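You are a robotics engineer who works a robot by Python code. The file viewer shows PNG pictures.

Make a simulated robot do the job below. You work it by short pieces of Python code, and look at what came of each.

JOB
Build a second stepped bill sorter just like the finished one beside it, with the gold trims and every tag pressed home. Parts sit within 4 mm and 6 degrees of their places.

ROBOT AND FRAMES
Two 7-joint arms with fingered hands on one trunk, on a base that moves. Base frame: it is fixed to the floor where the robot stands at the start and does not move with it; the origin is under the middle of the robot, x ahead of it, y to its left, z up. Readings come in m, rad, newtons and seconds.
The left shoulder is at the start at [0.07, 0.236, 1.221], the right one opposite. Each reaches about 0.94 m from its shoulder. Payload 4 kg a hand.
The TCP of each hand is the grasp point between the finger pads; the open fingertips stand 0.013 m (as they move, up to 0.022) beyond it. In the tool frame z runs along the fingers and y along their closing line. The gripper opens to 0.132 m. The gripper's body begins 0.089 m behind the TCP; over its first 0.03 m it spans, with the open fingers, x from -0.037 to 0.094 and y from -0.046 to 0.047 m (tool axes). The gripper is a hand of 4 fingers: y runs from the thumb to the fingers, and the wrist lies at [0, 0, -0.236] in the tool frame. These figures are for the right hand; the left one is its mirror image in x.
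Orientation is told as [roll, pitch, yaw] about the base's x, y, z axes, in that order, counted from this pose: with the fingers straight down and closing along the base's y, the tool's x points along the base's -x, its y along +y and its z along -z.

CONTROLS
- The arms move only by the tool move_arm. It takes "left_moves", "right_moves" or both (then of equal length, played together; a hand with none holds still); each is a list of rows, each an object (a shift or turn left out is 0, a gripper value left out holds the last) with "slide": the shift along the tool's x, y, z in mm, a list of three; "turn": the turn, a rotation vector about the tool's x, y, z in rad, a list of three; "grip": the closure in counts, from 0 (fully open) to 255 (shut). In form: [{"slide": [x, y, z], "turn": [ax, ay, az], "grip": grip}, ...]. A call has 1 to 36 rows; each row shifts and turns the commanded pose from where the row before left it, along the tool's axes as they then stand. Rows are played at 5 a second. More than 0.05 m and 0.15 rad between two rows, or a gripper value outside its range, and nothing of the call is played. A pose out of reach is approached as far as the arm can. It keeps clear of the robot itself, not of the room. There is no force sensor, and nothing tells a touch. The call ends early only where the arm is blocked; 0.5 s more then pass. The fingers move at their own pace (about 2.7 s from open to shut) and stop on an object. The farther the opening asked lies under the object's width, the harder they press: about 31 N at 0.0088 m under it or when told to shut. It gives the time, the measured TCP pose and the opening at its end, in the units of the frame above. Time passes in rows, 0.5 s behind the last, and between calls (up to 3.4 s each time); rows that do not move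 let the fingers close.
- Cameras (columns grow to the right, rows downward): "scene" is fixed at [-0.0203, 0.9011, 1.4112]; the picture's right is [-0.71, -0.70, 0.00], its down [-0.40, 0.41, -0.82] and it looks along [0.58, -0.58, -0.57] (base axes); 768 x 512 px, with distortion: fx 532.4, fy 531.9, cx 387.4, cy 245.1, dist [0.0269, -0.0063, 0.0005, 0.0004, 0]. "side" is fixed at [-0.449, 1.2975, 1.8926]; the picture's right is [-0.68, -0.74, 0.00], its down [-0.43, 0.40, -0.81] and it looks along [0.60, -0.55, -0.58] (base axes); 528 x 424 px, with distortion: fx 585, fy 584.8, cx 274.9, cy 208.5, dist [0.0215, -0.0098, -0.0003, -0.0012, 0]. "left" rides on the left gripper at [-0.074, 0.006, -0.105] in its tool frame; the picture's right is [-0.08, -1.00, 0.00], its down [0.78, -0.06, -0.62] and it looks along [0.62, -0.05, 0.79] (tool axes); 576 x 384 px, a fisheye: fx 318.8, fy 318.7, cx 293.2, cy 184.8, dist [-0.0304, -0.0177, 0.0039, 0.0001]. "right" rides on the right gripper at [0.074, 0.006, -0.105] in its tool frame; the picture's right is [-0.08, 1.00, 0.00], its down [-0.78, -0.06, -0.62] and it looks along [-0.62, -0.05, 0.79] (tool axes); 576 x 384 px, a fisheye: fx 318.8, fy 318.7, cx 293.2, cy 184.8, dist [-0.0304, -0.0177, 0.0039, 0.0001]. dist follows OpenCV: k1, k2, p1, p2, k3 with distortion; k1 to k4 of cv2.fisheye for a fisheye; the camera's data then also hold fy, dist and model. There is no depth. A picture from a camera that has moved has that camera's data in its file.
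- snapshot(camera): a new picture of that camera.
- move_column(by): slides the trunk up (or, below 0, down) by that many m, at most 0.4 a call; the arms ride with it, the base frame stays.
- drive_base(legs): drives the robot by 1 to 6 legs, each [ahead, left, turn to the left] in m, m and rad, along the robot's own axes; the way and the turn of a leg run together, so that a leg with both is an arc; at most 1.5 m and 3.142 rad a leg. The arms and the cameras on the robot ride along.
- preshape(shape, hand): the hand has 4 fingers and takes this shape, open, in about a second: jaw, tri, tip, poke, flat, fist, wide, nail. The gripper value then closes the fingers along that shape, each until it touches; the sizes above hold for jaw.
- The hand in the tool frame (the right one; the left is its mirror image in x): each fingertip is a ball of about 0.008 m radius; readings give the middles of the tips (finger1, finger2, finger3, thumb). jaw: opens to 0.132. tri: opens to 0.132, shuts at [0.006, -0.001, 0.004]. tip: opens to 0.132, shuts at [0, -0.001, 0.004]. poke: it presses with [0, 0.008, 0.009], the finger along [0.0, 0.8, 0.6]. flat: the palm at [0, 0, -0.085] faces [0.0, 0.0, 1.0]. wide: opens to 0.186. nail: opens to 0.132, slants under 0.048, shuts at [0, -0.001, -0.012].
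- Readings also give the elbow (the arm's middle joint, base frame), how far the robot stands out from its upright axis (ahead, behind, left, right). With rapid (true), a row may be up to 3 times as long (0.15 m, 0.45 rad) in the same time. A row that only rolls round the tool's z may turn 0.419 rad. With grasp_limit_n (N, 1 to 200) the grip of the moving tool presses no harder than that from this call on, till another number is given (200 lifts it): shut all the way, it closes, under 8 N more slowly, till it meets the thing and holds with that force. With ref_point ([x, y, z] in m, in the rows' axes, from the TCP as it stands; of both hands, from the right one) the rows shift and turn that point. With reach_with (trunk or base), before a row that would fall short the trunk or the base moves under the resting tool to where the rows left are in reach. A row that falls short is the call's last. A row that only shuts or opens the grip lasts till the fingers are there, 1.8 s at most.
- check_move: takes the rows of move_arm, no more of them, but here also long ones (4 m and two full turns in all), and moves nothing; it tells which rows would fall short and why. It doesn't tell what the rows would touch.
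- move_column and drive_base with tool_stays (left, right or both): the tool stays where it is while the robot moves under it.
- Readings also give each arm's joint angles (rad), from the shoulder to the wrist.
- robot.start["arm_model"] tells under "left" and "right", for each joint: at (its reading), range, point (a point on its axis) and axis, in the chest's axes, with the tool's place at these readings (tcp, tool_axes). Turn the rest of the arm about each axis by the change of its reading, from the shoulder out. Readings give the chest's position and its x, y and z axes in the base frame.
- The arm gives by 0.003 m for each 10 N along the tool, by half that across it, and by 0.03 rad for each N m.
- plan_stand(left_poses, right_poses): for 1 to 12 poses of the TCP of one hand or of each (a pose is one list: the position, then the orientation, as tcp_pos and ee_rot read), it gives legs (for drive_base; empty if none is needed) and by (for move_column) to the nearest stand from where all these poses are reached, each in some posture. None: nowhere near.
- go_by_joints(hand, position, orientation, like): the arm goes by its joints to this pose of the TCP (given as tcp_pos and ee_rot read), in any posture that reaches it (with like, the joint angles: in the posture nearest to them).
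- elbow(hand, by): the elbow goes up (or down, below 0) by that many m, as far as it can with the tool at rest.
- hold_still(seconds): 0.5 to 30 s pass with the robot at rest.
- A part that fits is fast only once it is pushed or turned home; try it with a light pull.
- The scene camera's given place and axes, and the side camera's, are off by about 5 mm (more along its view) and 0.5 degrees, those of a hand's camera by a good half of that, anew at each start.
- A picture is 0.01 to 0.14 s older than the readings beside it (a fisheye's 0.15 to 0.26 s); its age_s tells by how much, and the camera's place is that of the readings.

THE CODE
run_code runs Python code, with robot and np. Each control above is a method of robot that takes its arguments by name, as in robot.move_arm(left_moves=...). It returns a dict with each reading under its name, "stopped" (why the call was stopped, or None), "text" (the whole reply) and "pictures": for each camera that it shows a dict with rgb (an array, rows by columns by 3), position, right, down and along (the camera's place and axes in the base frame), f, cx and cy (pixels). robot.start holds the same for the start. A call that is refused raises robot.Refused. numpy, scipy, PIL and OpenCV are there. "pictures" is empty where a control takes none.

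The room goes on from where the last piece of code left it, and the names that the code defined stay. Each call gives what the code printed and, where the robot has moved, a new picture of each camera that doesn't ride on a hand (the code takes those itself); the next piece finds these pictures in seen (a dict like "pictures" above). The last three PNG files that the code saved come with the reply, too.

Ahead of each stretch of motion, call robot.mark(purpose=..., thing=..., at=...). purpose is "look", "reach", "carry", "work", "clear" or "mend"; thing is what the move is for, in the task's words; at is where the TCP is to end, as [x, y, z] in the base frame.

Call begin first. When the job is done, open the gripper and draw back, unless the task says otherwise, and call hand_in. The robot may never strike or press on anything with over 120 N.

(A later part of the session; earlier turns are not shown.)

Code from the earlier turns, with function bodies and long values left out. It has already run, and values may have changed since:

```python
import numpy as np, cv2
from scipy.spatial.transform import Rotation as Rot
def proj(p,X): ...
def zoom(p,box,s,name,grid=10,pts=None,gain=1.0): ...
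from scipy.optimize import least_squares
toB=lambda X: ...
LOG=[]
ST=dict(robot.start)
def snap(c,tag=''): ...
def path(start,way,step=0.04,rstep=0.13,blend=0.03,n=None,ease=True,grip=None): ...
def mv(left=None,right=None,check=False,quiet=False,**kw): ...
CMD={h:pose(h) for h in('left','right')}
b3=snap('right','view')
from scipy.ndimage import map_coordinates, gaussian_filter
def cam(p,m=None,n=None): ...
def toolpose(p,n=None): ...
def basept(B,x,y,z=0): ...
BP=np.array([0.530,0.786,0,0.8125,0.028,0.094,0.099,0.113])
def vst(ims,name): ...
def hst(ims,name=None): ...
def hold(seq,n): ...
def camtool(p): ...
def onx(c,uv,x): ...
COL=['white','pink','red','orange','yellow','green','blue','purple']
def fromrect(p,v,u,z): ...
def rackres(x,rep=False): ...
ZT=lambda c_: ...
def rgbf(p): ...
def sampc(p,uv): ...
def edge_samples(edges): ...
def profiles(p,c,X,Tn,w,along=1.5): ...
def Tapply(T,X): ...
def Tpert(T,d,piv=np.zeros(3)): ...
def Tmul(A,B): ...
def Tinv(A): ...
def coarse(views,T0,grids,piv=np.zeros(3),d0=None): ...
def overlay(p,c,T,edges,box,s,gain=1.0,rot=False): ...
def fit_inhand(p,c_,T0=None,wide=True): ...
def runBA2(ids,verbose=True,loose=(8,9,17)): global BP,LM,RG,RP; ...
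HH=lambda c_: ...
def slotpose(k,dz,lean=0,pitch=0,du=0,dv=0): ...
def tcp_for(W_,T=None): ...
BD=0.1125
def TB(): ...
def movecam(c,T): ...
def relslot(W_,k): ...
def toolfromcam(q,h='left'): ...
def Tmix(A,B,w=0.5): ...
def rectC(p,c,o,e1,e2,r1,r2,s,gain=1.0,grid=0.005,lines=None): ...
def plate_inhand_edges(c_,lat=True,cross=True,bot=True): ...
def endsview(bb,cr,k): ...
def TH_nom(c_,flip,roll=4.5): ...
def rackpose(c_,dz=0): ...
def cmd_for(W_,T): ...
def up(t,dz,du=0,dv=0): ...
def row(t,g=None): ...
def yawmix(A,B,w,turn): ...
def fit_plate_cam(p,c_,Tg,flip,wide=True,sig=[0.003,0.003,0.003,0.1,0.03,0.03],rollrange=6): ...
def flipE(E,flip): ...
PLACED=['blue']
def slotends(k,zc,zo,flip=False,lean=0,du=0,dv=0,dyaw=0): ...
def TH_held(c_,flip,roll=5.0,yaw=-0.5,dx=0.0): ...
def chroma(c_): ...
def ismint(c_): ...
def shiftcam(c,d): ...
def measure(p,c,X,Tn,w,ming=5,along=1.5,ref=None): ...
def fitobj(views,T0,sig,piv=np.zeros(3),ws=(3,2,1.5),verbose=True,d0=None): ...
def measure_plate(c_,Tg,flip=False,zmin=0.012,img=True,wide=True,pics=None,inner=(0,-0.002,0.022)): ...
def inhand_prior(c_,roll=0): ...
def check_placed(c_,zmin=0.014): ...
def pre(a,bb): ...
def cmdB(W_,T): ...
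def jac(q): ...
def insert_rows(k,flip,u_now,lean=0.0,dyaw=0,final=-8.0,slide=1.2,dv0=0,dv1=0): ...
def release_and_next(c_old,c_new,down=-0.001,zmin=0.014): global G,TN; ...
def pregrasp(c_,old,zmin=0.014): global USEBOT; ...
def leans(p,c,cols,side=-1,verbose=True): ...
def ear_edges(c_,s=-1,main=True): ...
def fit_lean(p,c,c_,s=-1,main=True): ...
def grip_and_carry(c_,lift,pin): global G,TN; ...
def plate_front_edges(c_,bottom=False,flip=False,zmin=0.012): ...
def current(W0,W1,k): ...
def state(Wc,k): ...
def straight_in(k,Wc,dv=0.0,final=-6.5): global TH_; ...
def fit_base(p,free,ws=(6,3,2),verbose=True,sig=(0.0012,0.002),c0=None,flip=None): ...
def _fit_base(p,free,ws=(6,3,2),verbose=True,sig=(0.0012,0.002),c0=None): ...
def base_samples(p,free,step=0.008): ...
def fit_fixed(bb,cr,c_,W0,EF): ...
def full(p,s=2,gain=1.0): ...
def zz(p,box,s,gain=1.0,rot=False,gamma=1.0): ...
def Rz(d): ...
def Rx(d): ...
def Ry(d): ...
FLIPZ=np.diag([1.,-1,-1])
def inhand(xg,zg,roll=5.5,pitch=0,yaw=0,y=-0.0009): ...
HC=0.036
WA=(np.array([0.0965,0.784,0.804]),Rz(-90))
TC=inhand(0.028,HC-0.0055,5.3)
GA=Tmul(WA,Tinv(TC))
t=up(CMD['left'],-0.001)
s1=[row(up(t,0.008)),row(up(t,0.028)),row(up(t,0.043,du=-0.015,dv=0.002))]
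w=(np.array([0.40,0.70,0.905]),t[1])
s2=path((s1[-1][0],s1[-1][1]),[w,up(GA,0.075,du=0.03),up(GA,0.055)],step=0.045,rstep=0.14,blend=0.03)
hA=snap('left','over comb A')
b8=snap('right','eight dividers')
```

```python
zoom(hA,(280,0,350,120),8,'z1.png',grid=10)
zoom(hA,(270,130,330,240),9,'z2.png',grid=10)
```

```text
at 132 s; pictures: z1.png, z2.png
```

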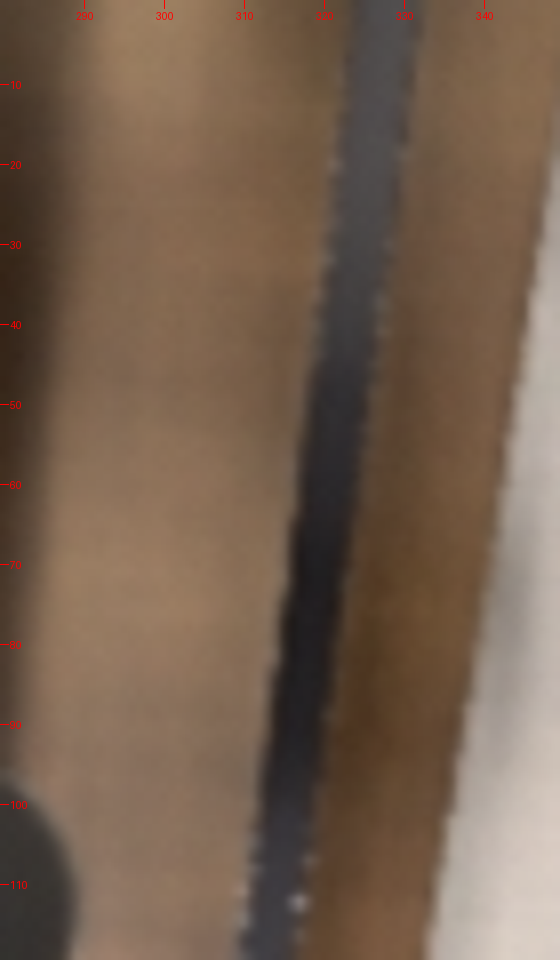

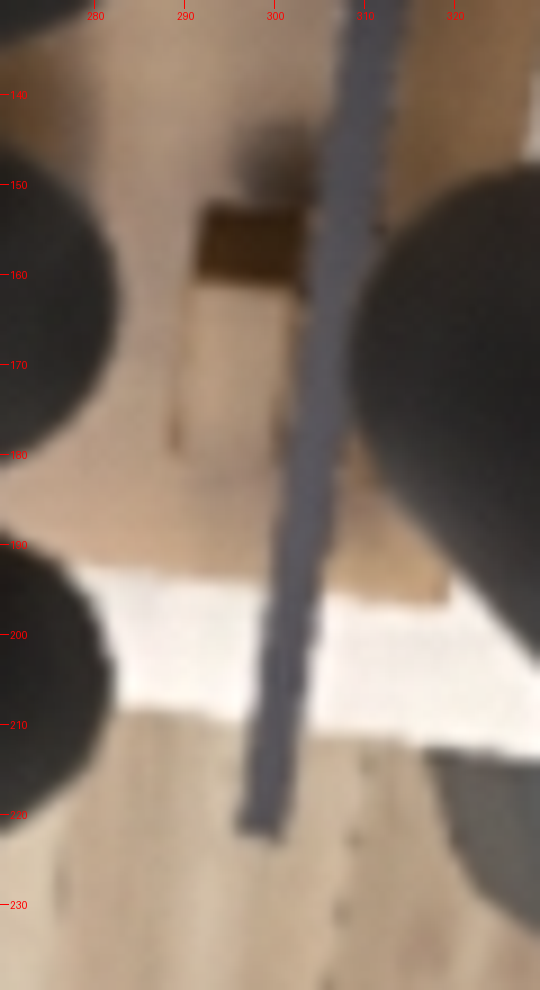

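```python
LC=0.111
def comb_top(x0,x1,n=12,end=True):
    E=[((x0,s*0.002,HC),(x1,s*0.002,HC),n) for s in(-1,1)]
    return E
EA=comb_top(-0.035,0.065,16)+comb_top(0.09,0.108,5)+[((LC,-0.001,HC),(LC,0.001,HC),3)]
d=coarse([(hA,cam(hA),EA,1)],WA,{0:np.arange(-4,4.1,0.5)/1000,1:np.arange(-4,4.1,0.5)/1000,5:np.radians(np.arange(-2,2.1,0.3))})
print(d)
WA1=fitobj([(hA,cam(hA),EA,0.4)],WA,[0.005,0.005,0.0001,0.0001,0.0001,0.03],d0=d,ws=(2,1.5,1.5))
print(WA1[0],np.degrees(Rot.from_matrix(WA1[1]).as_euler('xyz')))
ims=[]
for i in(37,45):
    p=LOG[i]; o=Tapply(WA1,np.array([0,0.002,0])); 
    L=[[(s*LC,0),(s*LC,HC)] for s in(-1,1)]+[[(-LC,HC),(LC,HC)],[(-LC,0),(LC,0)]]+[[((k-3.5)*BP[4],0.0),((k-3.5)*BP[4],0.0135)] for k in range(8)]
    ims.append(rectC(p,cam(p),o,-WA1[1][:,0],[0,0,1],(-0.12,0.12),(-0.01,0.05),6000,gain=1.6,grid=0.01,lines=L))
vst(ims,'z1.png')
hst([overlay(hA,cam(hA),WA1,EA,(260,0,360,240),4)],'z2.png')
```

```text
[-0.0005  0.003   0.      0.      0.     -0.0087]
 pic 96 res [0.1, -0.3, 0.3, -0.1, 0.0] rms 0.46
[0.0996 0.7853 0.804 ] [ -0.       0.     -90.7318]
at 132 s; pictures: z1.png, z2.png
```

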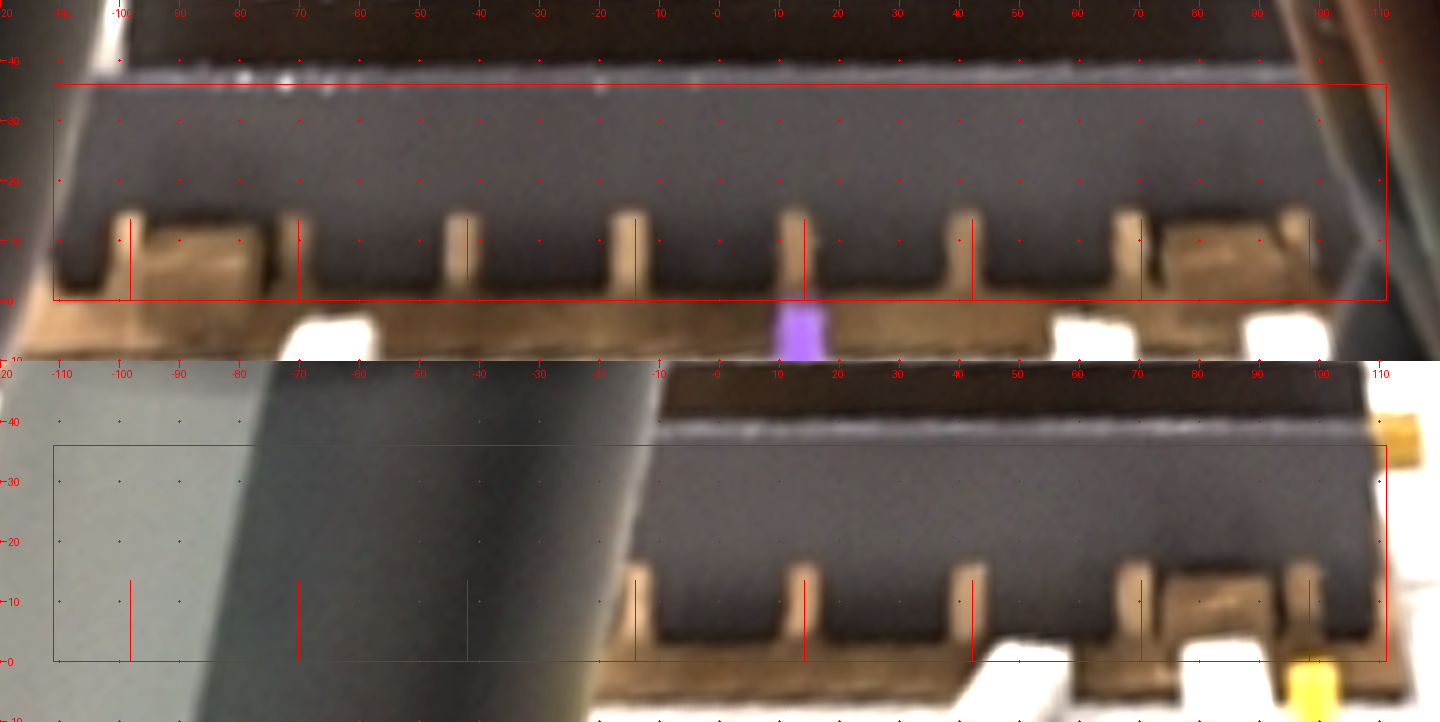

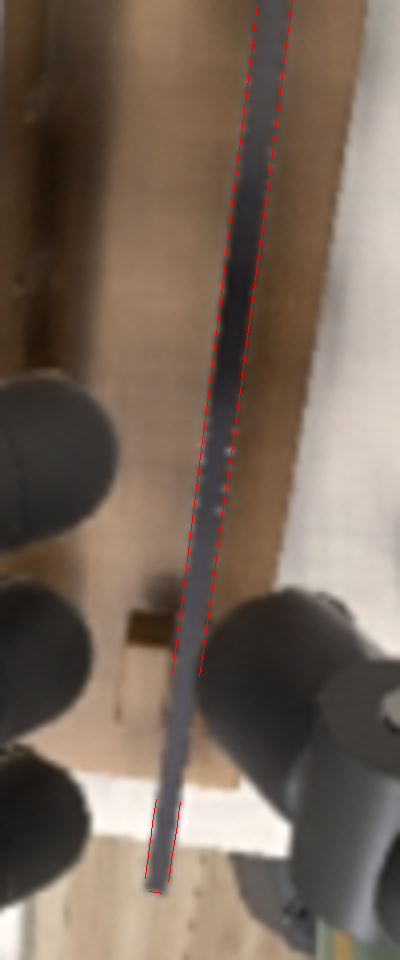

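```python
HC=0.0355
WA2=(np.array([WA1[0][0],WA1[0][1],0.8405-HC]),WA1[1])
TC=inhand(0.028,HC-0.0058,5.3)
inT=Tmul(Tinv(toolpose(hA)),WA2)
GA=Tmul(Tmul(CMD['left'],inT),Tinv(TC)); 
GA=(GA[0],Tmul(WA2,Tinv(TC))[1]); print(GA[0],Tmul(WA2,Tinv(TC))[0])
mv(left=[row(up(GA,0.042)),row(up(GA,0.024)),row(up(GA,0.010)),row(up(GA,0.003)),row(GA)])
```

```text
[0.1006 0.758  0.8397] [0.0988 0.7573 0.8393]
left T [0.0988 0.7563 0.8386] rpyT [ 5.44  0.23 89.6 ] gap 0.0083 q [1.808, 1.44, -2.222, 1.873, -1.236, -0.154, -2.293] elb [-0.06  0.58  1.27]
   err mm [-1.8 -1.7 -1.1] deg [-0.23  0.15  0.33] rows 5 t 133.5
at 134 s; pictures: scene, side
```

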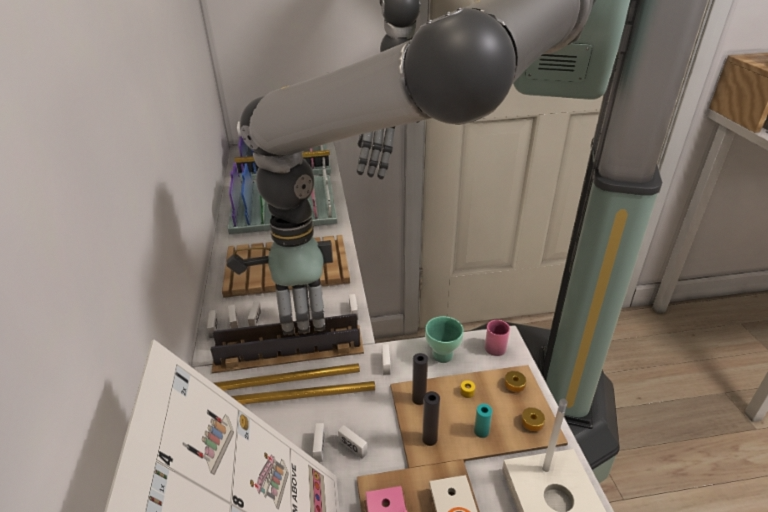

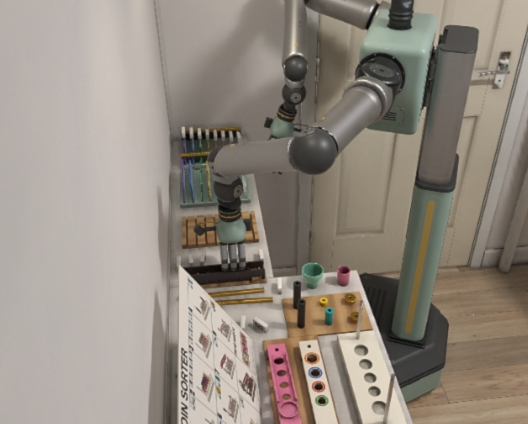

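```python
gA=snap('left','comb A pregrasp')
def comb_in_hand(p,T0,xg,wide=True,sig=[0.003,0.003,0.002,0.0001,0.01,0.03],end=1,spans=None):
    ct=camtool(p); piv=np.array([xg,0,HC-0.0058])
    spans=spans or [(xg-0.058,xg-0.035,8),(xg+0.03,min(xg+0.08,LC-0.002),8)]
    E=sum([comb_top(a_,b_,n) for a_,b_,n in spans],[])+([((end*LC,-0.001,HC),(end*LC,0.001,HC),3)] if end else [])
    d=coarse([(p,ct,E,1)],T0,{0:np.arange(-3,3.1,0.5)/1000,1:np.arange(-3,3.1,0.3)/1000,5:np.radians(np.arange(-1.5,1.51,0.3))},piv) if wide else None
    T=fitobj([(p,ct,E,0.4)],T0,sig,piv,ws=(2,1.5,1.5),d0=d)
    print(' pinch',np.round(Tapply(T,piv)*1000,1),'rot',np.round(np.degrees(Rot.from_matrix(FLIPZ@T[1]).as_rotvec()),2))
    return T,E
T_,E_=comb_in_hand(gA,TC,0.028)
hst([overlay(gA,camtool(gA),T_,E_,(180,0,420,280),4,1.3)],'z1.png')
```

```text
pic 98 res [0.1, -0.2, 0.0, 0.1, -0.0] rms 0.36
 pinch [ 1.3 -0.2  9. ] rot [ 5.3  -0.19  0.08]
at 134 s; pictures: z1.png
```

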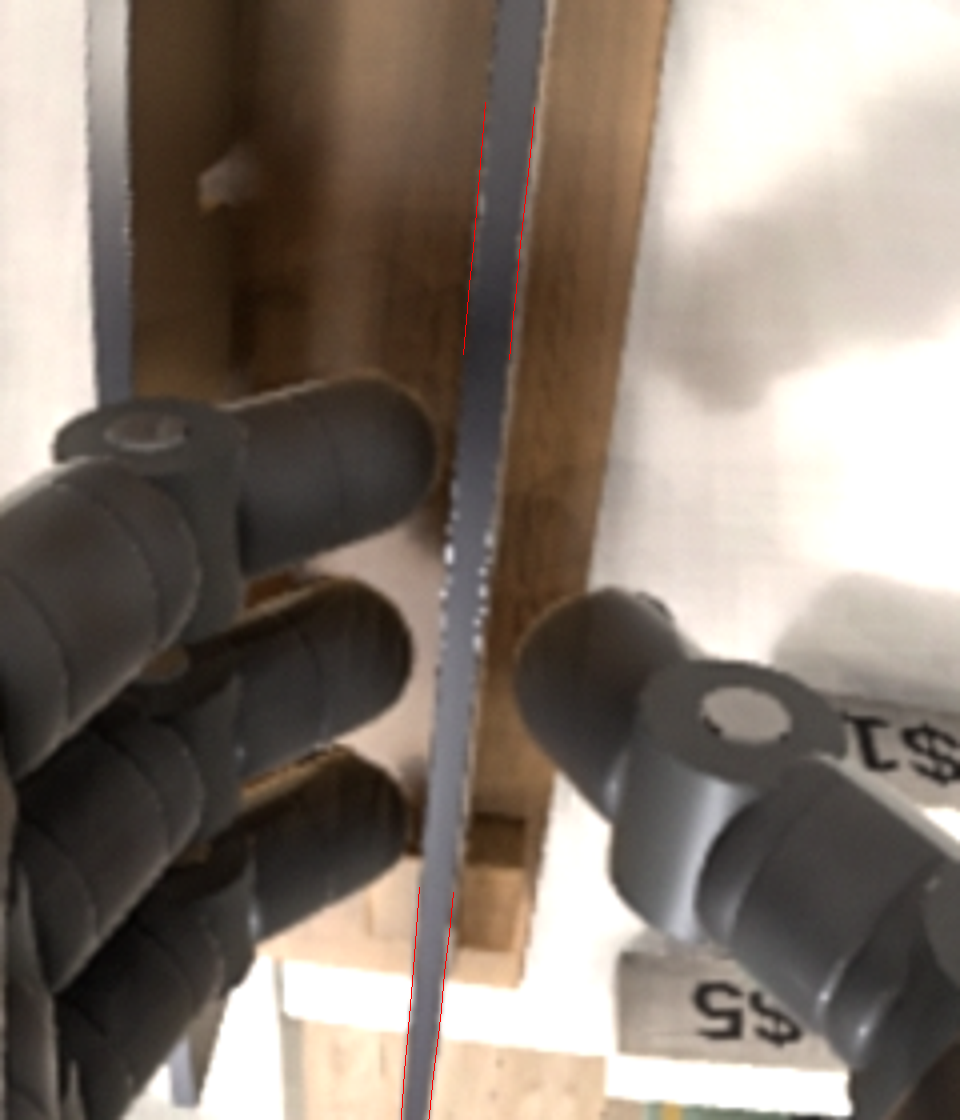

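```python
zoom(gA,(255,270,315,330),12,'z1.png',grid=5,gain=1.2)
sc=snap('scene','comb A pregrasp')
c=cam(sc); pts=[tuple(proj(c,Tapply(WA2,np.array([[x,-0.002,HC]])))[0]) for x in(-LC,-0.05,0,0.028,0.06,LC)]
zoom(sc,(200,290,380,375),8,'z2.png',grid=10,pts=pts,gain=1.8)
print(np.array(ST['left_fingertips']))
```

```text
[[-0.0232  0.0122  0.0051]
 [ 0.0002  0.0125  0.0058]
 [ 0.0223  0.0122  0.0053]
 [-0.0003 -0.0142  0.0036]]
at 134 s; pictures: z1.png, z2.png
```

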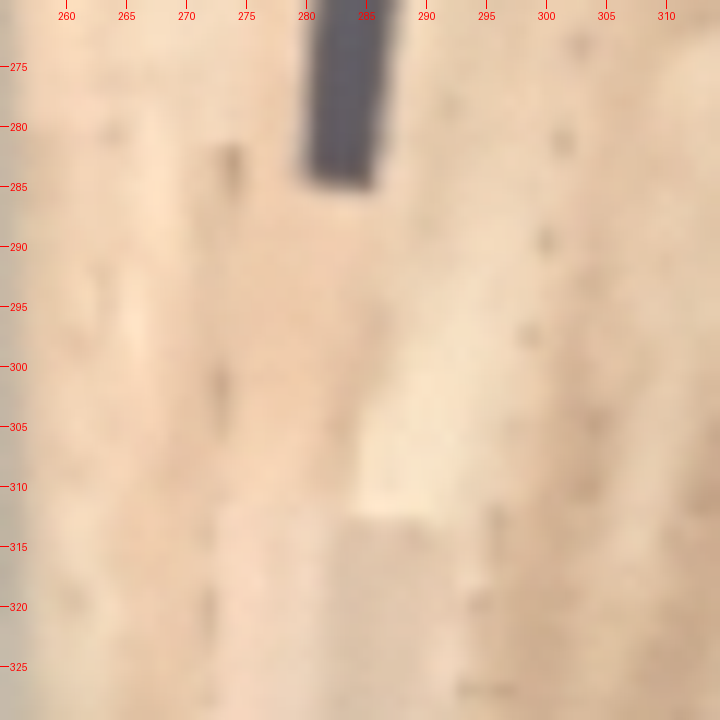

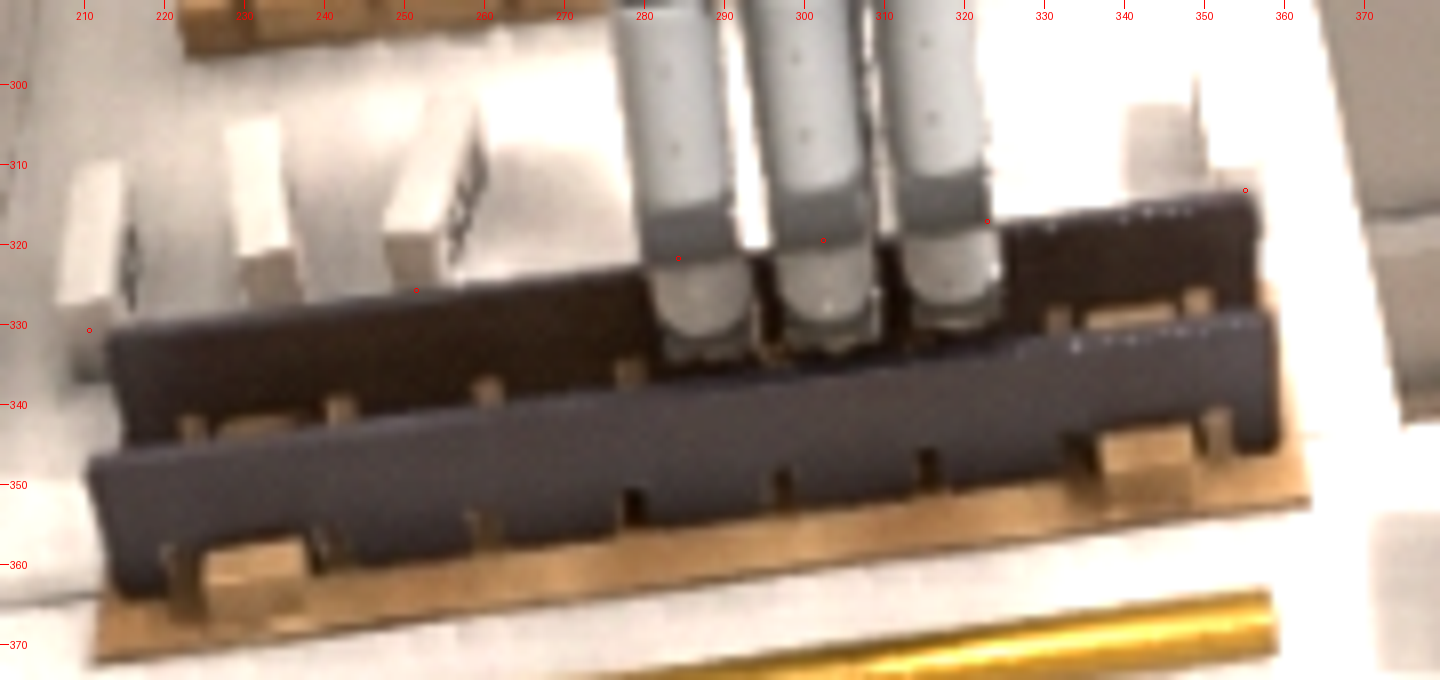

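```python
XS=0.08465
def combpose(side,zf,zb,du=0,dv=0,lean=0,yaw=0):
    """side -1 left, +1 right; zf, zb: height of the bottom edge over the base's top at the front and back divider (mm)"""
    L=7*BP[4]; R=Rx(np.degrees((zb-zf)/1000/L))@Rz(yaw)@Ry(lean)@Rz(90*side)
    return Tmul(TB(),(np.array([side*XS+du/1000,dv/1000,(zf+zb)/2000]),R))
def combstate(W,side,quiet=False):
    A=Tmul(Tinv(TB()),W); out={}
    for n,y in(('f',-3.5*BP[4]),('b',3.5*BP[4])):
        q=Tapply(A,np.array([y*side,0,0.0135]))
        out['u'+n]=(q[0]-side*XS)*1000; out['v'+n]=(Tapply(A,np.array([y*side,0,0]))[1]-y)*1000; out['z'+n]=Tapply(A,np.array([y*side,0,0]))[2]*1000
    out['lean']=np.degrees(np.arcsin(A[1][0,2])); out['yaw']=-np.degrees((out['ub']-out['uf'])/1000/(7*BP[4]))
    if not quiet: print(' comb:',{k:round(float(x),2) for k,x in out.items()})
    return out
G=up(GA,-0.0034,du=-0.0004)
mv(left=[row(G),row(G),row(G,255)],grasp_limit_n=22,quiet=True); print('gap',ST['left_finger_gap'])
TC=inhand(0.028-0.001,HC-0.0058,6.0)
hov=Tmul(combpose(-1,32,39),Tinv(TC)); hov=up(hov,0.001,du=0.001,dv=0.001); combstate(combpose(-1,32,39),-1); print(hov[0])
robot.mark(purpose='carry',thing='comb',at=list(toB(Tmul(combpose(-1,0,0),Tinv(TC))[0])))
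seq=[row(up(G,0.005)),row(up(G,0.018))]+path(up(G,0.018),[up(G,0.05,du=0.005),up(hov,0.028,du=-0.03),up(hov,0.016)],step=0.04,blend=0.02,ease=False)+[row(up(hov,0.005)),row(hov),row(hov)]
mv(left=seq)
```

```text
gap 0.0005
 comb: {'uf': 0.0, 'vf': 0.06, 'zf': 32.0, 'ub': -0.0, 'vb': -0.06, 'zb': 39.0, 'lean': 0.0, 'yaw': 0.0}
[0.4492 0.7588 0.884 ]
left T [0.4489 0.7596 0.8832] rpyT [ 5.73 -1.78 89.6 ] gap 0.0006 q [1.778, 0.499, -2.121, 1.719, -1.203, 0.087, -1.517] elb [0.23 0.71 1.32]
   err mm [-0.3  0.8 -0.8] deg [-0.27 -0.27  0.2 ] rows 15 t 139.2
at 139 s; pictures: scene, side
```

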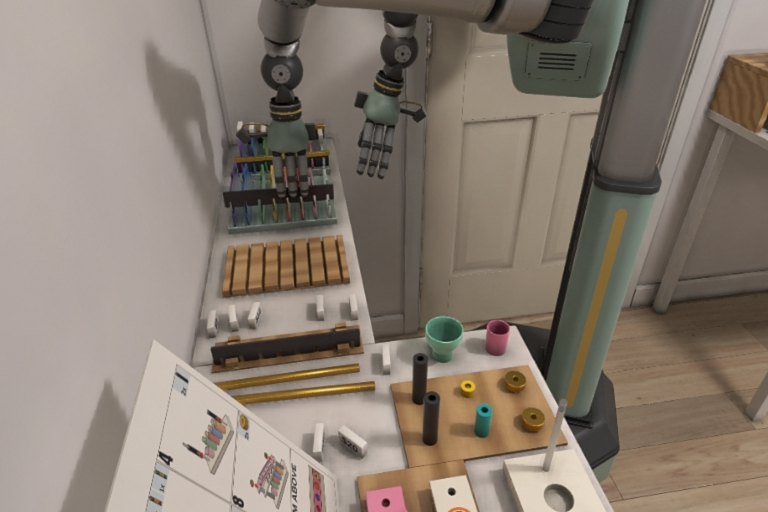

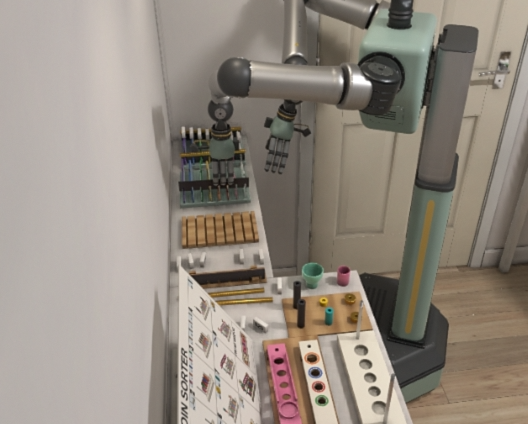

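```python
a=snap('left','comb A hover'); bb=snap('right','comb A hover')
hst([zz(a,(0,0,576,384),2.6,1.0,False,0.8)],'z1.png'); hst([zz(bb,(250,110,480,340),4.5,1.0,True,0.7)],'z2.png')
```

```text
at 139 s; pictures: z1.png, z2.png
```

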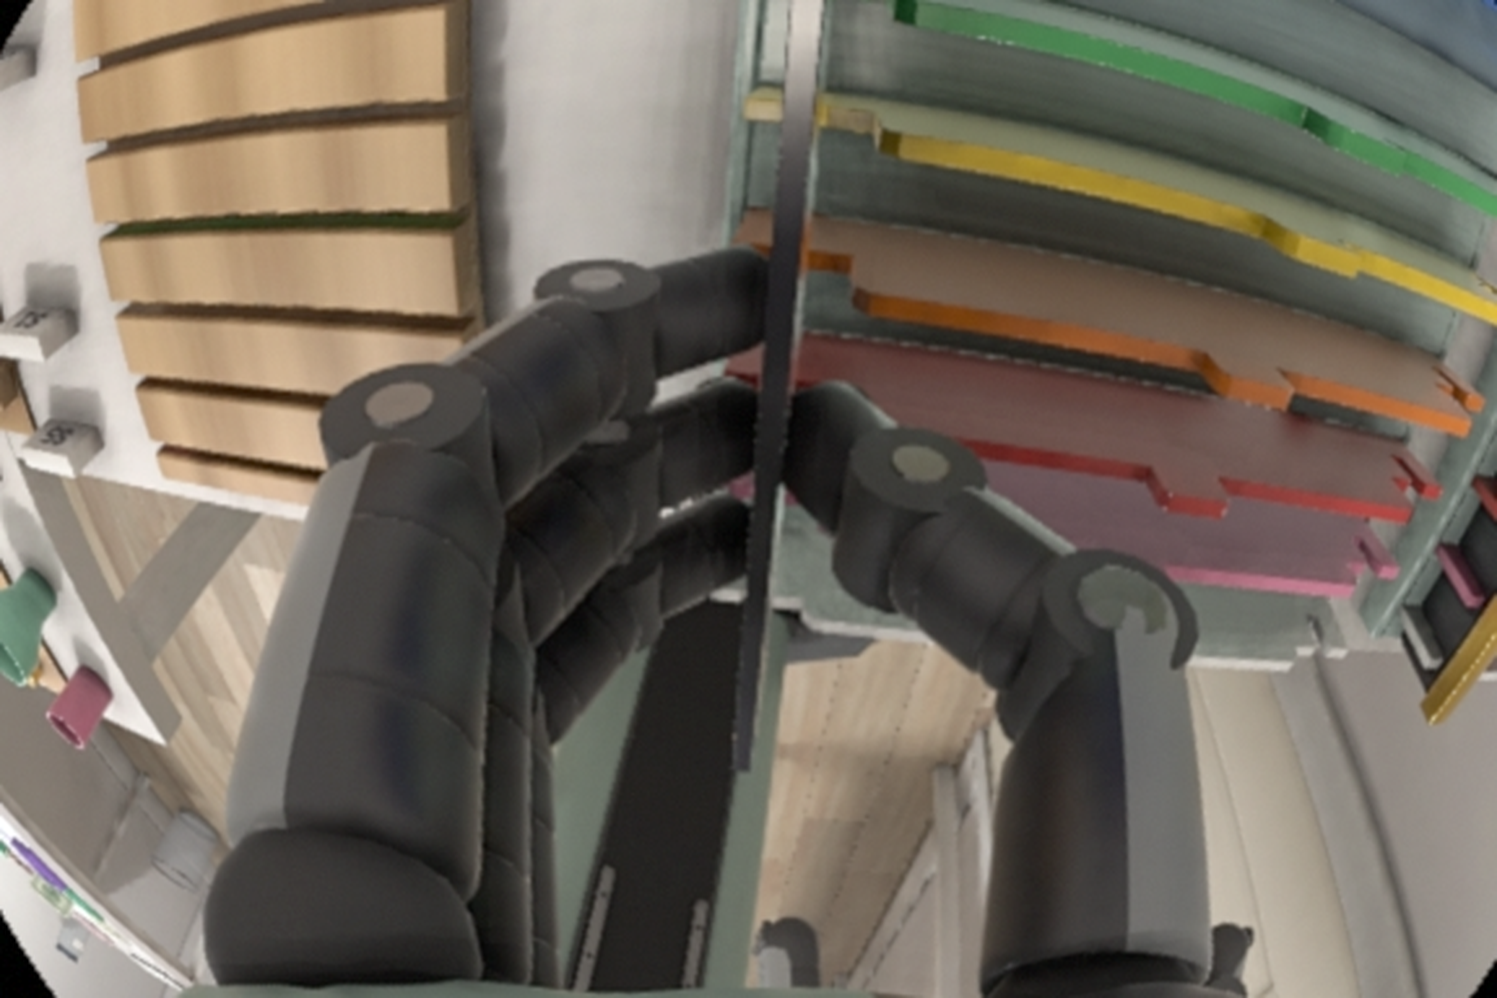

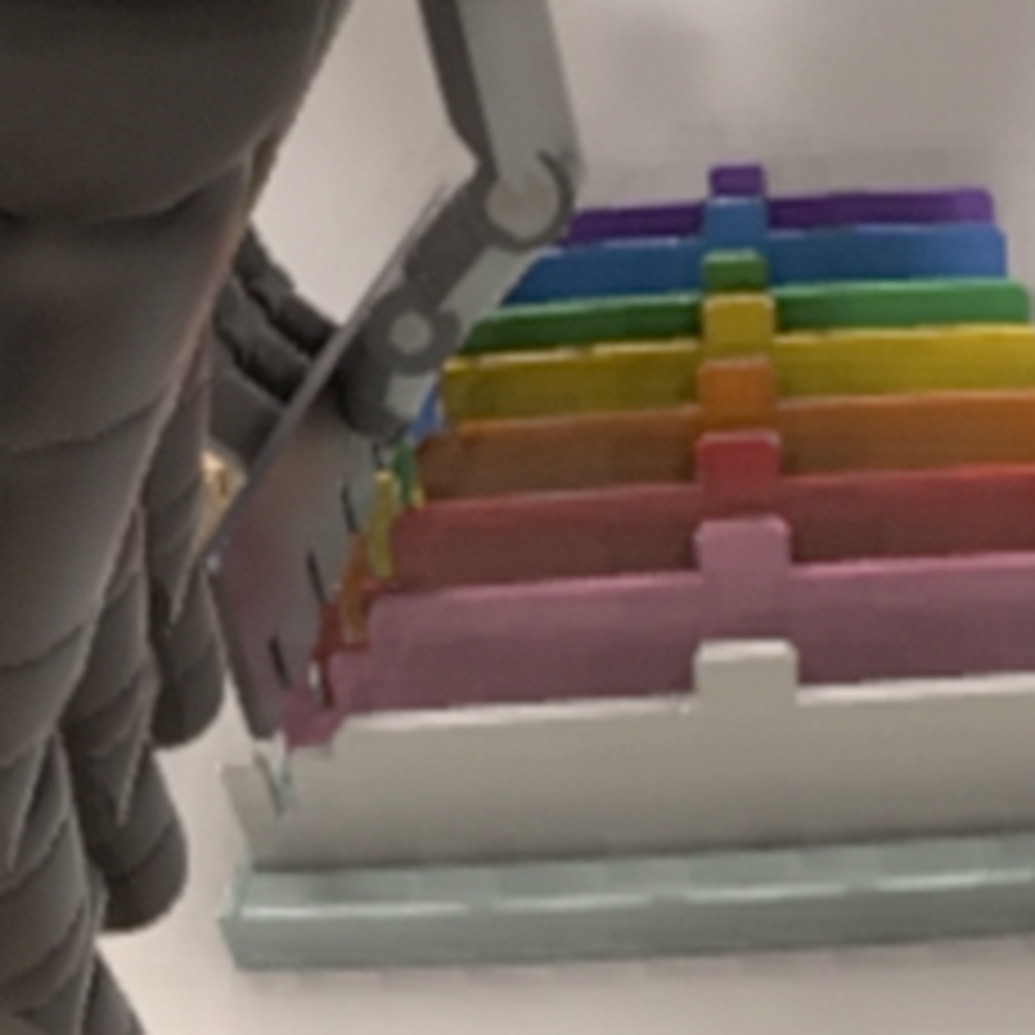

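```python
sc=snap('scene','comb A hover')
def comb_wire():
    E=[]
    for s in(-1,1):
        E+=[((-LC,s*0.002,HC),(LC,s*0.002,HC),1),((-LC,s*0.002,0),(-LC,s*0.002,HC),1),((LC,s*0.002,0),(LC,s*0.002,HC),1)]
        xs=[-LC]+[(k-3.5)*BP[4]+e*0.00265 for k in range(8) for e in(-1,1)]+[LC]
        for i in range(0,18,2): E.append(((xs[i],s*0.002,0),(xs[i+1],s*0.002,0),1))
        for i in range(1,17): E.append(((xs[i],s*0.002,0),(xs[i],s*0.002,0.0135),1))
    return E
def ears_wire(side,ks=range(8),ys=(-0.002,0.002)):
    E=[]; z0=-0.0087
    for k in ks:
        h=HH(COL[k])
        P=[(0.0947,0),(0.0947,z0+0.036),(0.0873,z0+0.036),(0.0873,z0+0.0225),(0.082,z0+0.0225),(0.082,z0+0.036),(0.0705,z0+0.036),(0.0705,z0+h),(0.0073,z0+h),(0.0073,z0+h+0.0108),(-0.0073,z0+h+0.0108)]
        for y in ys:
            for (x0,za),(x1,zb) in zip(P[:-1],P[1:]): E.append(((side*x0,(k-3.5)*BP[4]+y,za),(side*x1,(k-3.5)*BP[4]+y,zb),1))
    return E
Wg=Tmul(toolpose(a),TC); combstate(Wg,-1)
cr=cam(b3)|{'rgb':bb['rgb']}
hst([overlay(a,cam(a),[Wg,TB()],[comb_wire()[:3]+comb_wire()[28:31],ears_wire(-1,range(2,7),(0.002,))+[((-0.0963,-BD,0),(-0.0963,BD,0),1)]],(260,0,420,160),6,1.2)],'z1.png')
hst([overlay(bb,cr,[Wg,TB()],[comb_wire()[28:],ears_wire(-1,range(0,2),(-0.002,))],(370,140,445,310),6,1.5,rot=True)],'z2.png')
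hst([overlay(sc,cam(sc),[Wg,TB()],[comb_wire()[:28],[]],(215,170,345,240),11,1.3)],'z3.png')
```

```text
 comb: {'uf': 1.26, 'vf': 1.64, 'zf': 32.21, 'ub': 0.38, 'vb': 1.54, 'zb': 38.29, 'lean': -0.25, 'yaw': 0.26}
at 139 s; pictures: z1.png, z2.png, z3.png
```

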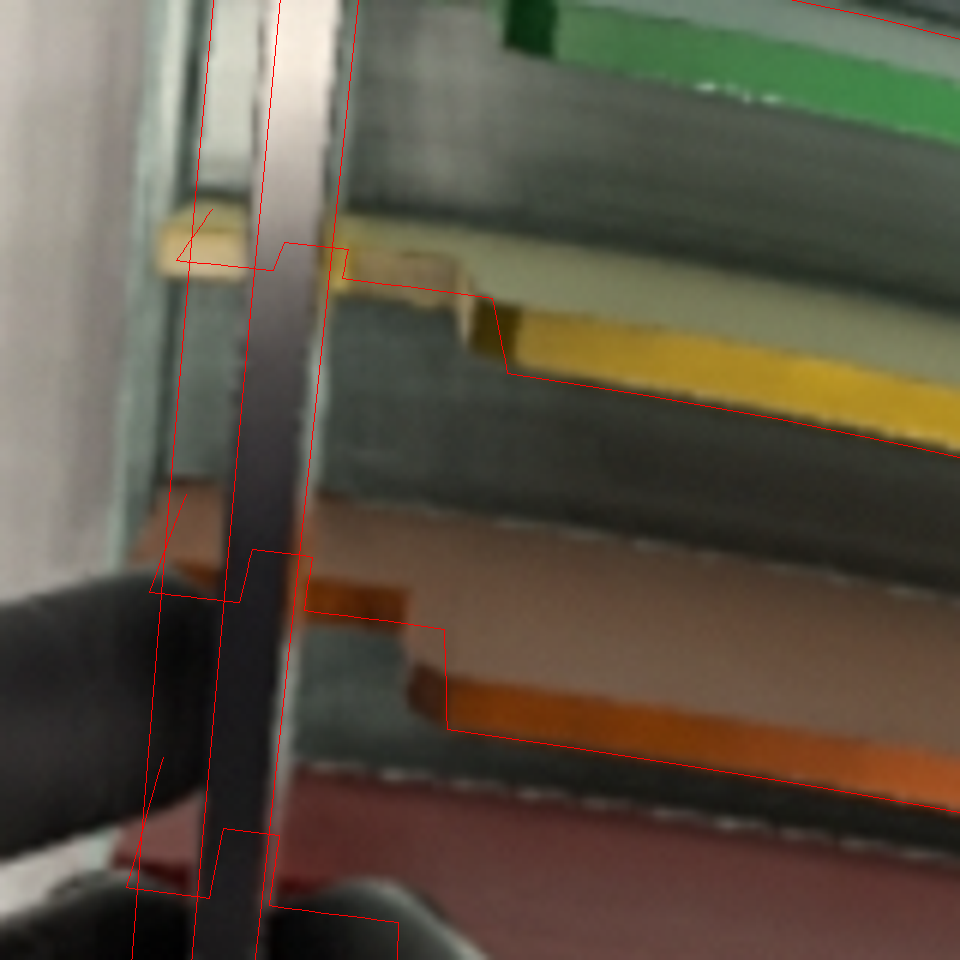

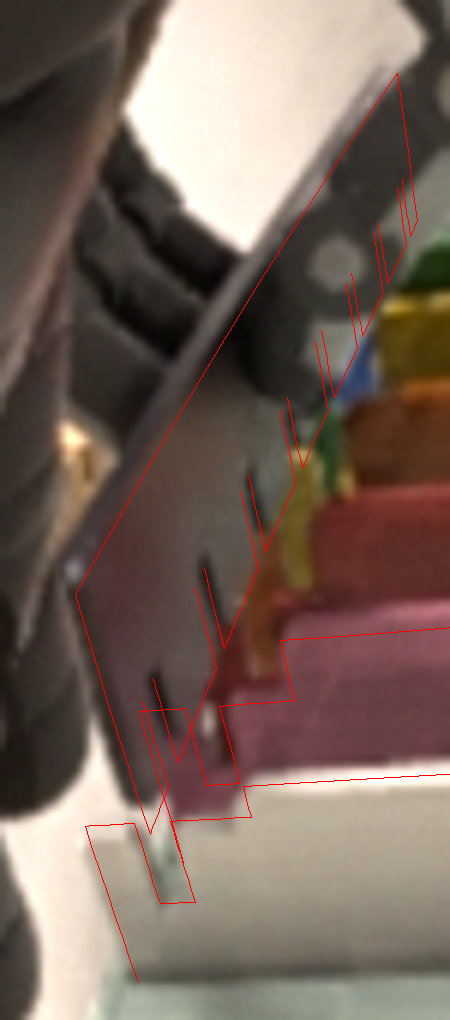

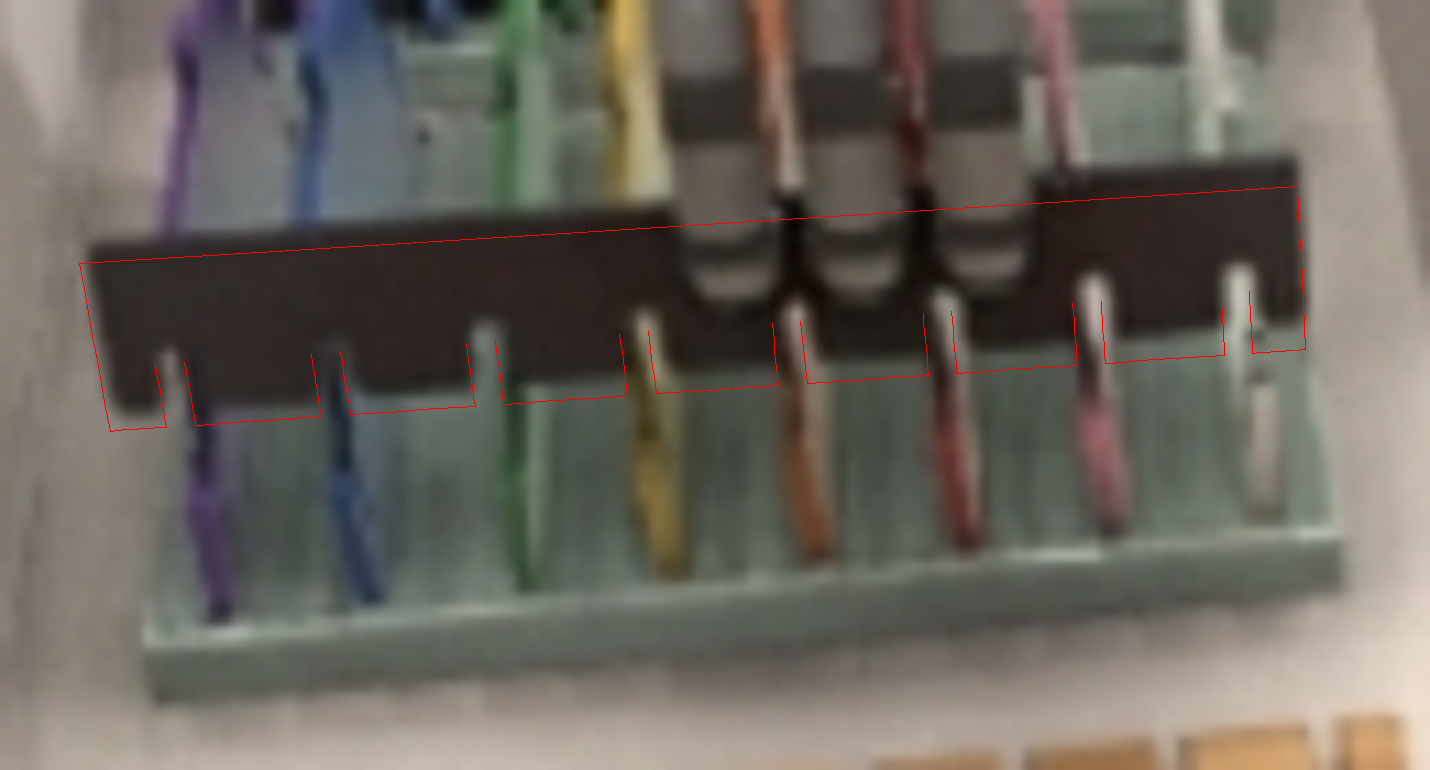

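```python
def ridge(p,c,X,Tn,w):
    uv=proj(c,X); t=proj(c,X+Tn*0.0005)-uv; t/=np.linalg.norm(t,axis=1)[:,None]; nn=np.c_[-t[:,1],t[:,0]]
    xs=np.arange(-w-4,w+4.01,0.25); al=np.linspace(-2,2,5)
    pr=sampc(p,uv[:,None,None]+xs[None,:,None,None]*nn[:,None,None]+al[None,None,:,None]*t[:,None,None]).mean(2)
    H,W=p['rgb'].shape[:2]; ok=(uv[:,0]>6)&(uv[:,0]<W-7)&(uv[:,1]>3)&(uv[:,1]<H-4); off=np.zeros(len(X)); win=np.where(abs(xs)<=w)[0]
    for j in np.where(ok)[0]:
        g_=gaussian_filter(pr[j,:,1],1.5); dd=gaussian_filter(g_,6)-g_; i=win[np.argmax(dd[win])]
        ok[j]=dd[i]>2.5 and i not in(win[0],win[-1]); ww=np.maximum(dd[i-4:i+5]-0.6*dd[i],0); off[j]=ww@xs[i-4:i+5]/max(ww.sum(),1e-9)
    return uv+nn*off[:,None],nn,ok,None
def movecam(c,d,piv=None):
    """shift d[:3] and turn d[3:] in table axes, about piv"""
    q=dict(c); R=Rot.from_rotvec(d[3:]).as_matrix(); piv=c['position'] if piv is None else piv
    q['position']=piv+R@(c['position']-piv)+d[:3]
    for k in('right','down','along'): q[k]=R@c[k]
    return q
def rob(r,fs): return np.sign(r)*fs*np.sqrt(np.log1p((r/fs)**2))
def regcam(p,c,groups,sig,piv=None,ws=(4,2.5,1.5),d0=None,verbose=True,T=None):
    """groups: (edges in the base's frame, 'edge' or 'ridge', pixel sigma)"""
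    T=TB() if T is None else T; S_=[edge_samples(g[0]) for g in groups]; X=[Tapply(T,s[0]) for s in S_]; Tn=[s[1]@T[1].T for s in S_]
    sig=np.array(sig,float); d=np.zeros(6) if d0 is None else np.array(d0,float)
    for w in ws:
        q=movecam(c,d,piv); M=[(ridge if g[1]=='ridge' else measure)(p,q,x,t,w) for g,x,t in zip(groups,X,Tn)]
        f=lambda d: np.concatenate([rob((((proj(movecam(c,d,piv),x)-m[0])*m[1]).sum(1)/g[2])[m[2]],1.5 if w<3 else 4)*0.7 for g,x,m in zip(groups,X,M)]+[d/sig])
        d=least_squares(f,d,x_scale=sig).x
    q=movecam(c,d,piv)
    if verbose:
        print(' cam',p['id'],'d',np.round(d*1000,2))
        for g,x,m,s in zip(groups,X,M,S_):
            e=((proj(q,x)-m[0])*m[1]).sum(1); print('    ',g[1],[round(float(np.median(e[m[2]&(s[2]==j)])),1) if (m[2]&(s[2]==j)).any() else None for j in range(len(g[0]))],'n',int(m[2].sum()))
    q['d']=d; return q
yk=lambda k:(k-3.5)*BP[4]
GL=[([((-0.0963,yk(k)+0.006,0),(-0.0963,yk(k)+0.022,0),4) for k in(3,4)]+[((0.0963,yk(k)+0.006,0),(0.0963,yk(k)+0.022,0),4) for k in(3,4)],'ridge',0.4),
    ([((xa,yk(k)+0.0026,0),(xb,yk(k)+0.0026,0),8) for k,xa,xb in((2,-0.07,0.0),(3,-0.07,0.0),(4,-0.07,0.0),(2,0.02,0.085),(3,0.0,0.08))],'edge',0.7)]
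ca=regcam(a,cam(a),GL,[0.002,0.002,0.0012,0.004,0.004,0.005],piv=toolpose(a)[0]+[0,0,0.1],d0=[0.002,-0.002,0,0,0,0])
hst([overlay(a,ca,[TB(),TB()],[GL[0][0]+GL[1][0],ears_wire(-1,range(2,6),(0.002,))+ears_wire(1,range(1,6),(0.002,))],(270,0,576,260),5,1.2)],'z1.png')
```

```text
cam 100 d [ 1.29 -0.64  0.04 -2.63  1.82 -2.79]
     ridge [0.1, 0.0, -0.2, -0.2] n 12
     edge [0.3, 0.2, -1.0, 0.2, 0.0] n 40
at 139 s; pictures: z1.png
```

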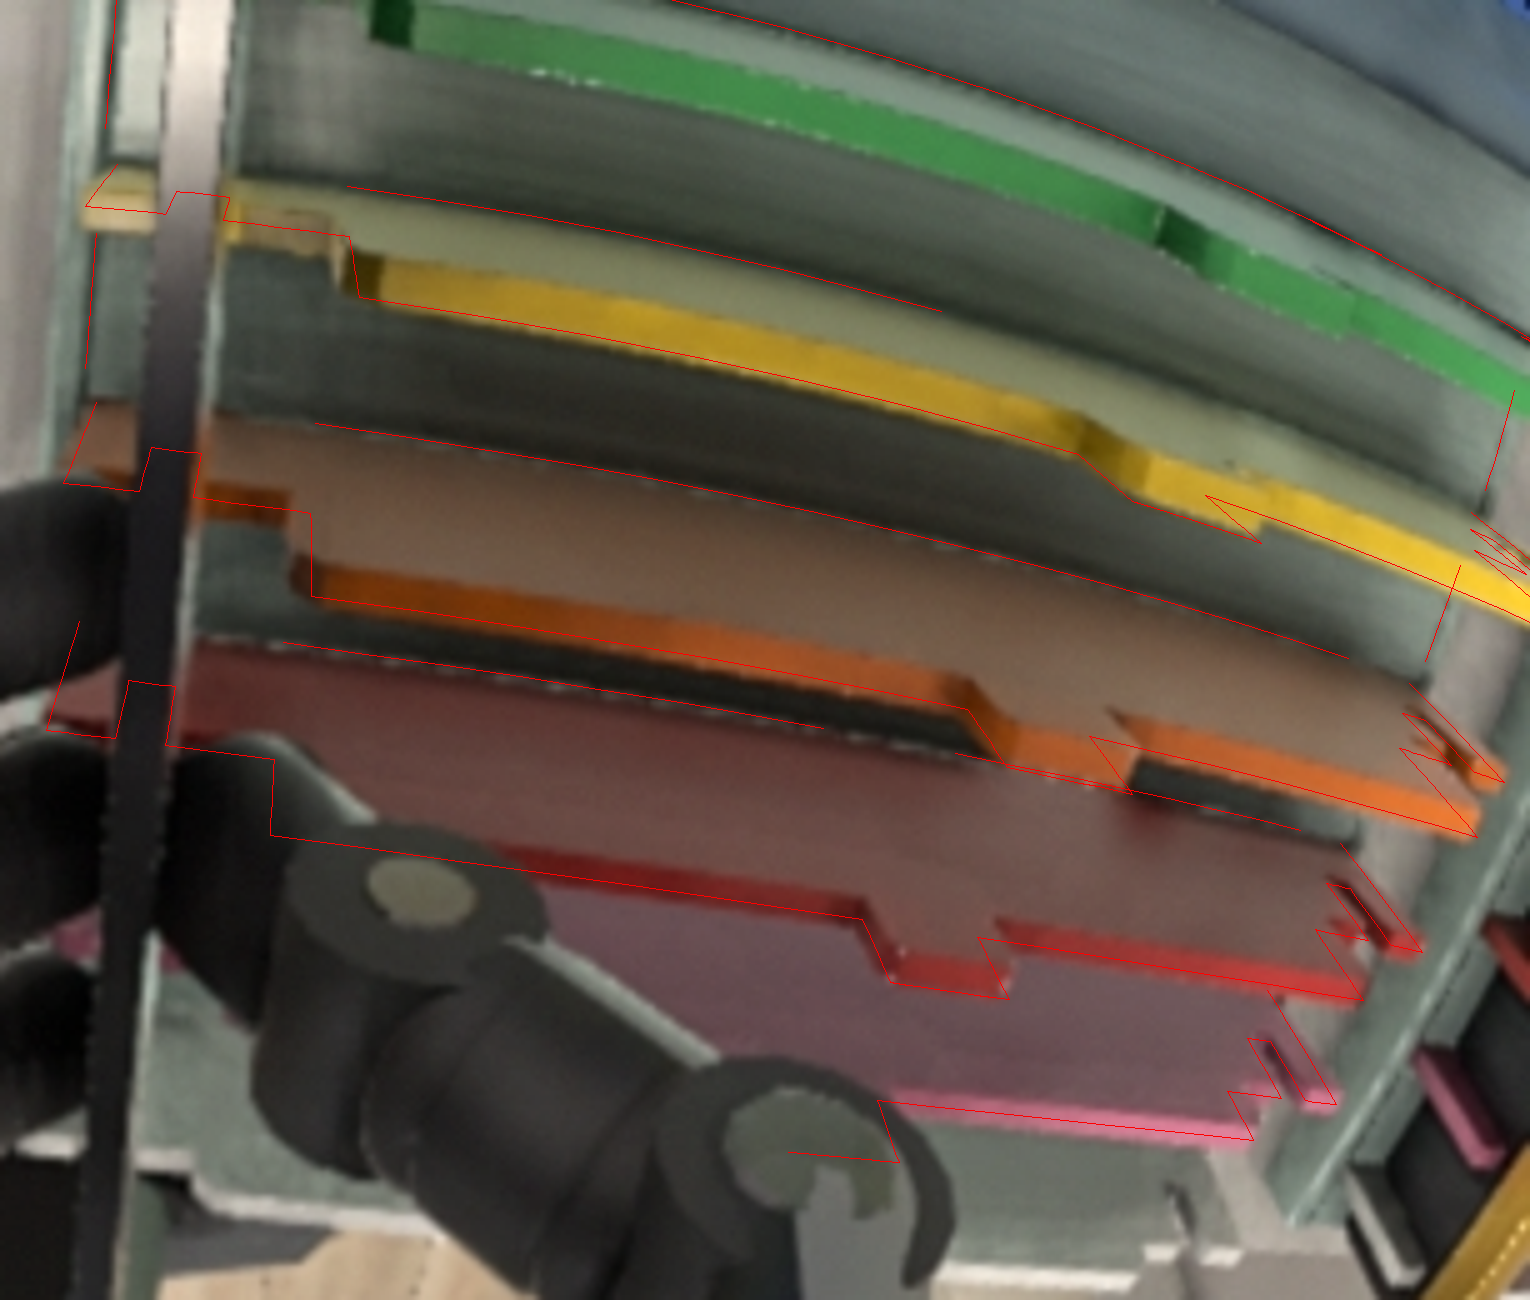

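```python
BW=0.1012; BH=0.0142
GS=[([((-BW,-0.105,-BH),(-BW,0.105,-BH),20),((-BW,BD,-BH+0.002),(-BW,BD,-0.002),4),((-BW,-BD,-BH+0.002),(-BW,-BD,-0.002),4),((-BW+0.003,BD,0),(-0.06,BD,0),8),((-BW+0.003,-BD,0),(-0.06,-BD,0),8),((-BW,-0.105,0),(-BW,0.105,0),20)],'edge',0.4)]
cs=regcam(sc,cam(sc),GS,[0.003,0.003,0.003,0.0005,0.0005,0.002],ws=(2.5,1.5,1.5))
hst([overlay(sc,cs,[TB(),TB()],[GS[0][0],[((-0.0947,yk(k)+y,0),(-0.0947,yk(k)+y,0.0273),1) for k in range(8) for y in(-0.002,0.002)]],(215,170,345,240),11,1.3)],'z1.png')
GV=[([((-0.095,-BD,-BH),(0.095,-BD,-BH),20),((-0.09,yk(0)-0.0026,0),(0.09,yk(0)-0.0026,0),20),((-BW,-BD,-BH+0.002),(-BW,-BD,-0.002),4),((BW,-BD,-BH+0.002),(BW,-BD,-0.002),4),((-BW,-BD+0.002,0),(-BW,-0.1,0),4),((BW,-BD+0.002,0),(BW,-0.1,0),4)],'edge',0.4)]
cr=regcam(bb,cam(b3)|{'rgb':bb['rgb']},GV,[0.0004]*3+[0.0007]*3,ws=(2.5,1.5,1.5))
hst([overlay(bb,cr,[TB(),TB()],[GV[0][0],ears_wire(-1,range(0,1),(-0.002,))+ears_wire(1,range(0,1),(-0.002,))],(180,115,440,215),6,1.5,rot=True)],'z2.png')
```

```text
cam 102 d [ 0.84 -0.6   0.9  -0.04 -0.04 -0.15]
     edge [-0.0, -0.1, -0.5, 0.1, 0.1, 0.0] n 64
 cam 101 d [ 0.07 -0.28  0.32  0.04  0.24 -0.28]
     edge [-0.0, -0.1, -0.1, 0.4, -0.9, -0.0] n 55
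at 139 s; pictures: z1.png, z2.png
```

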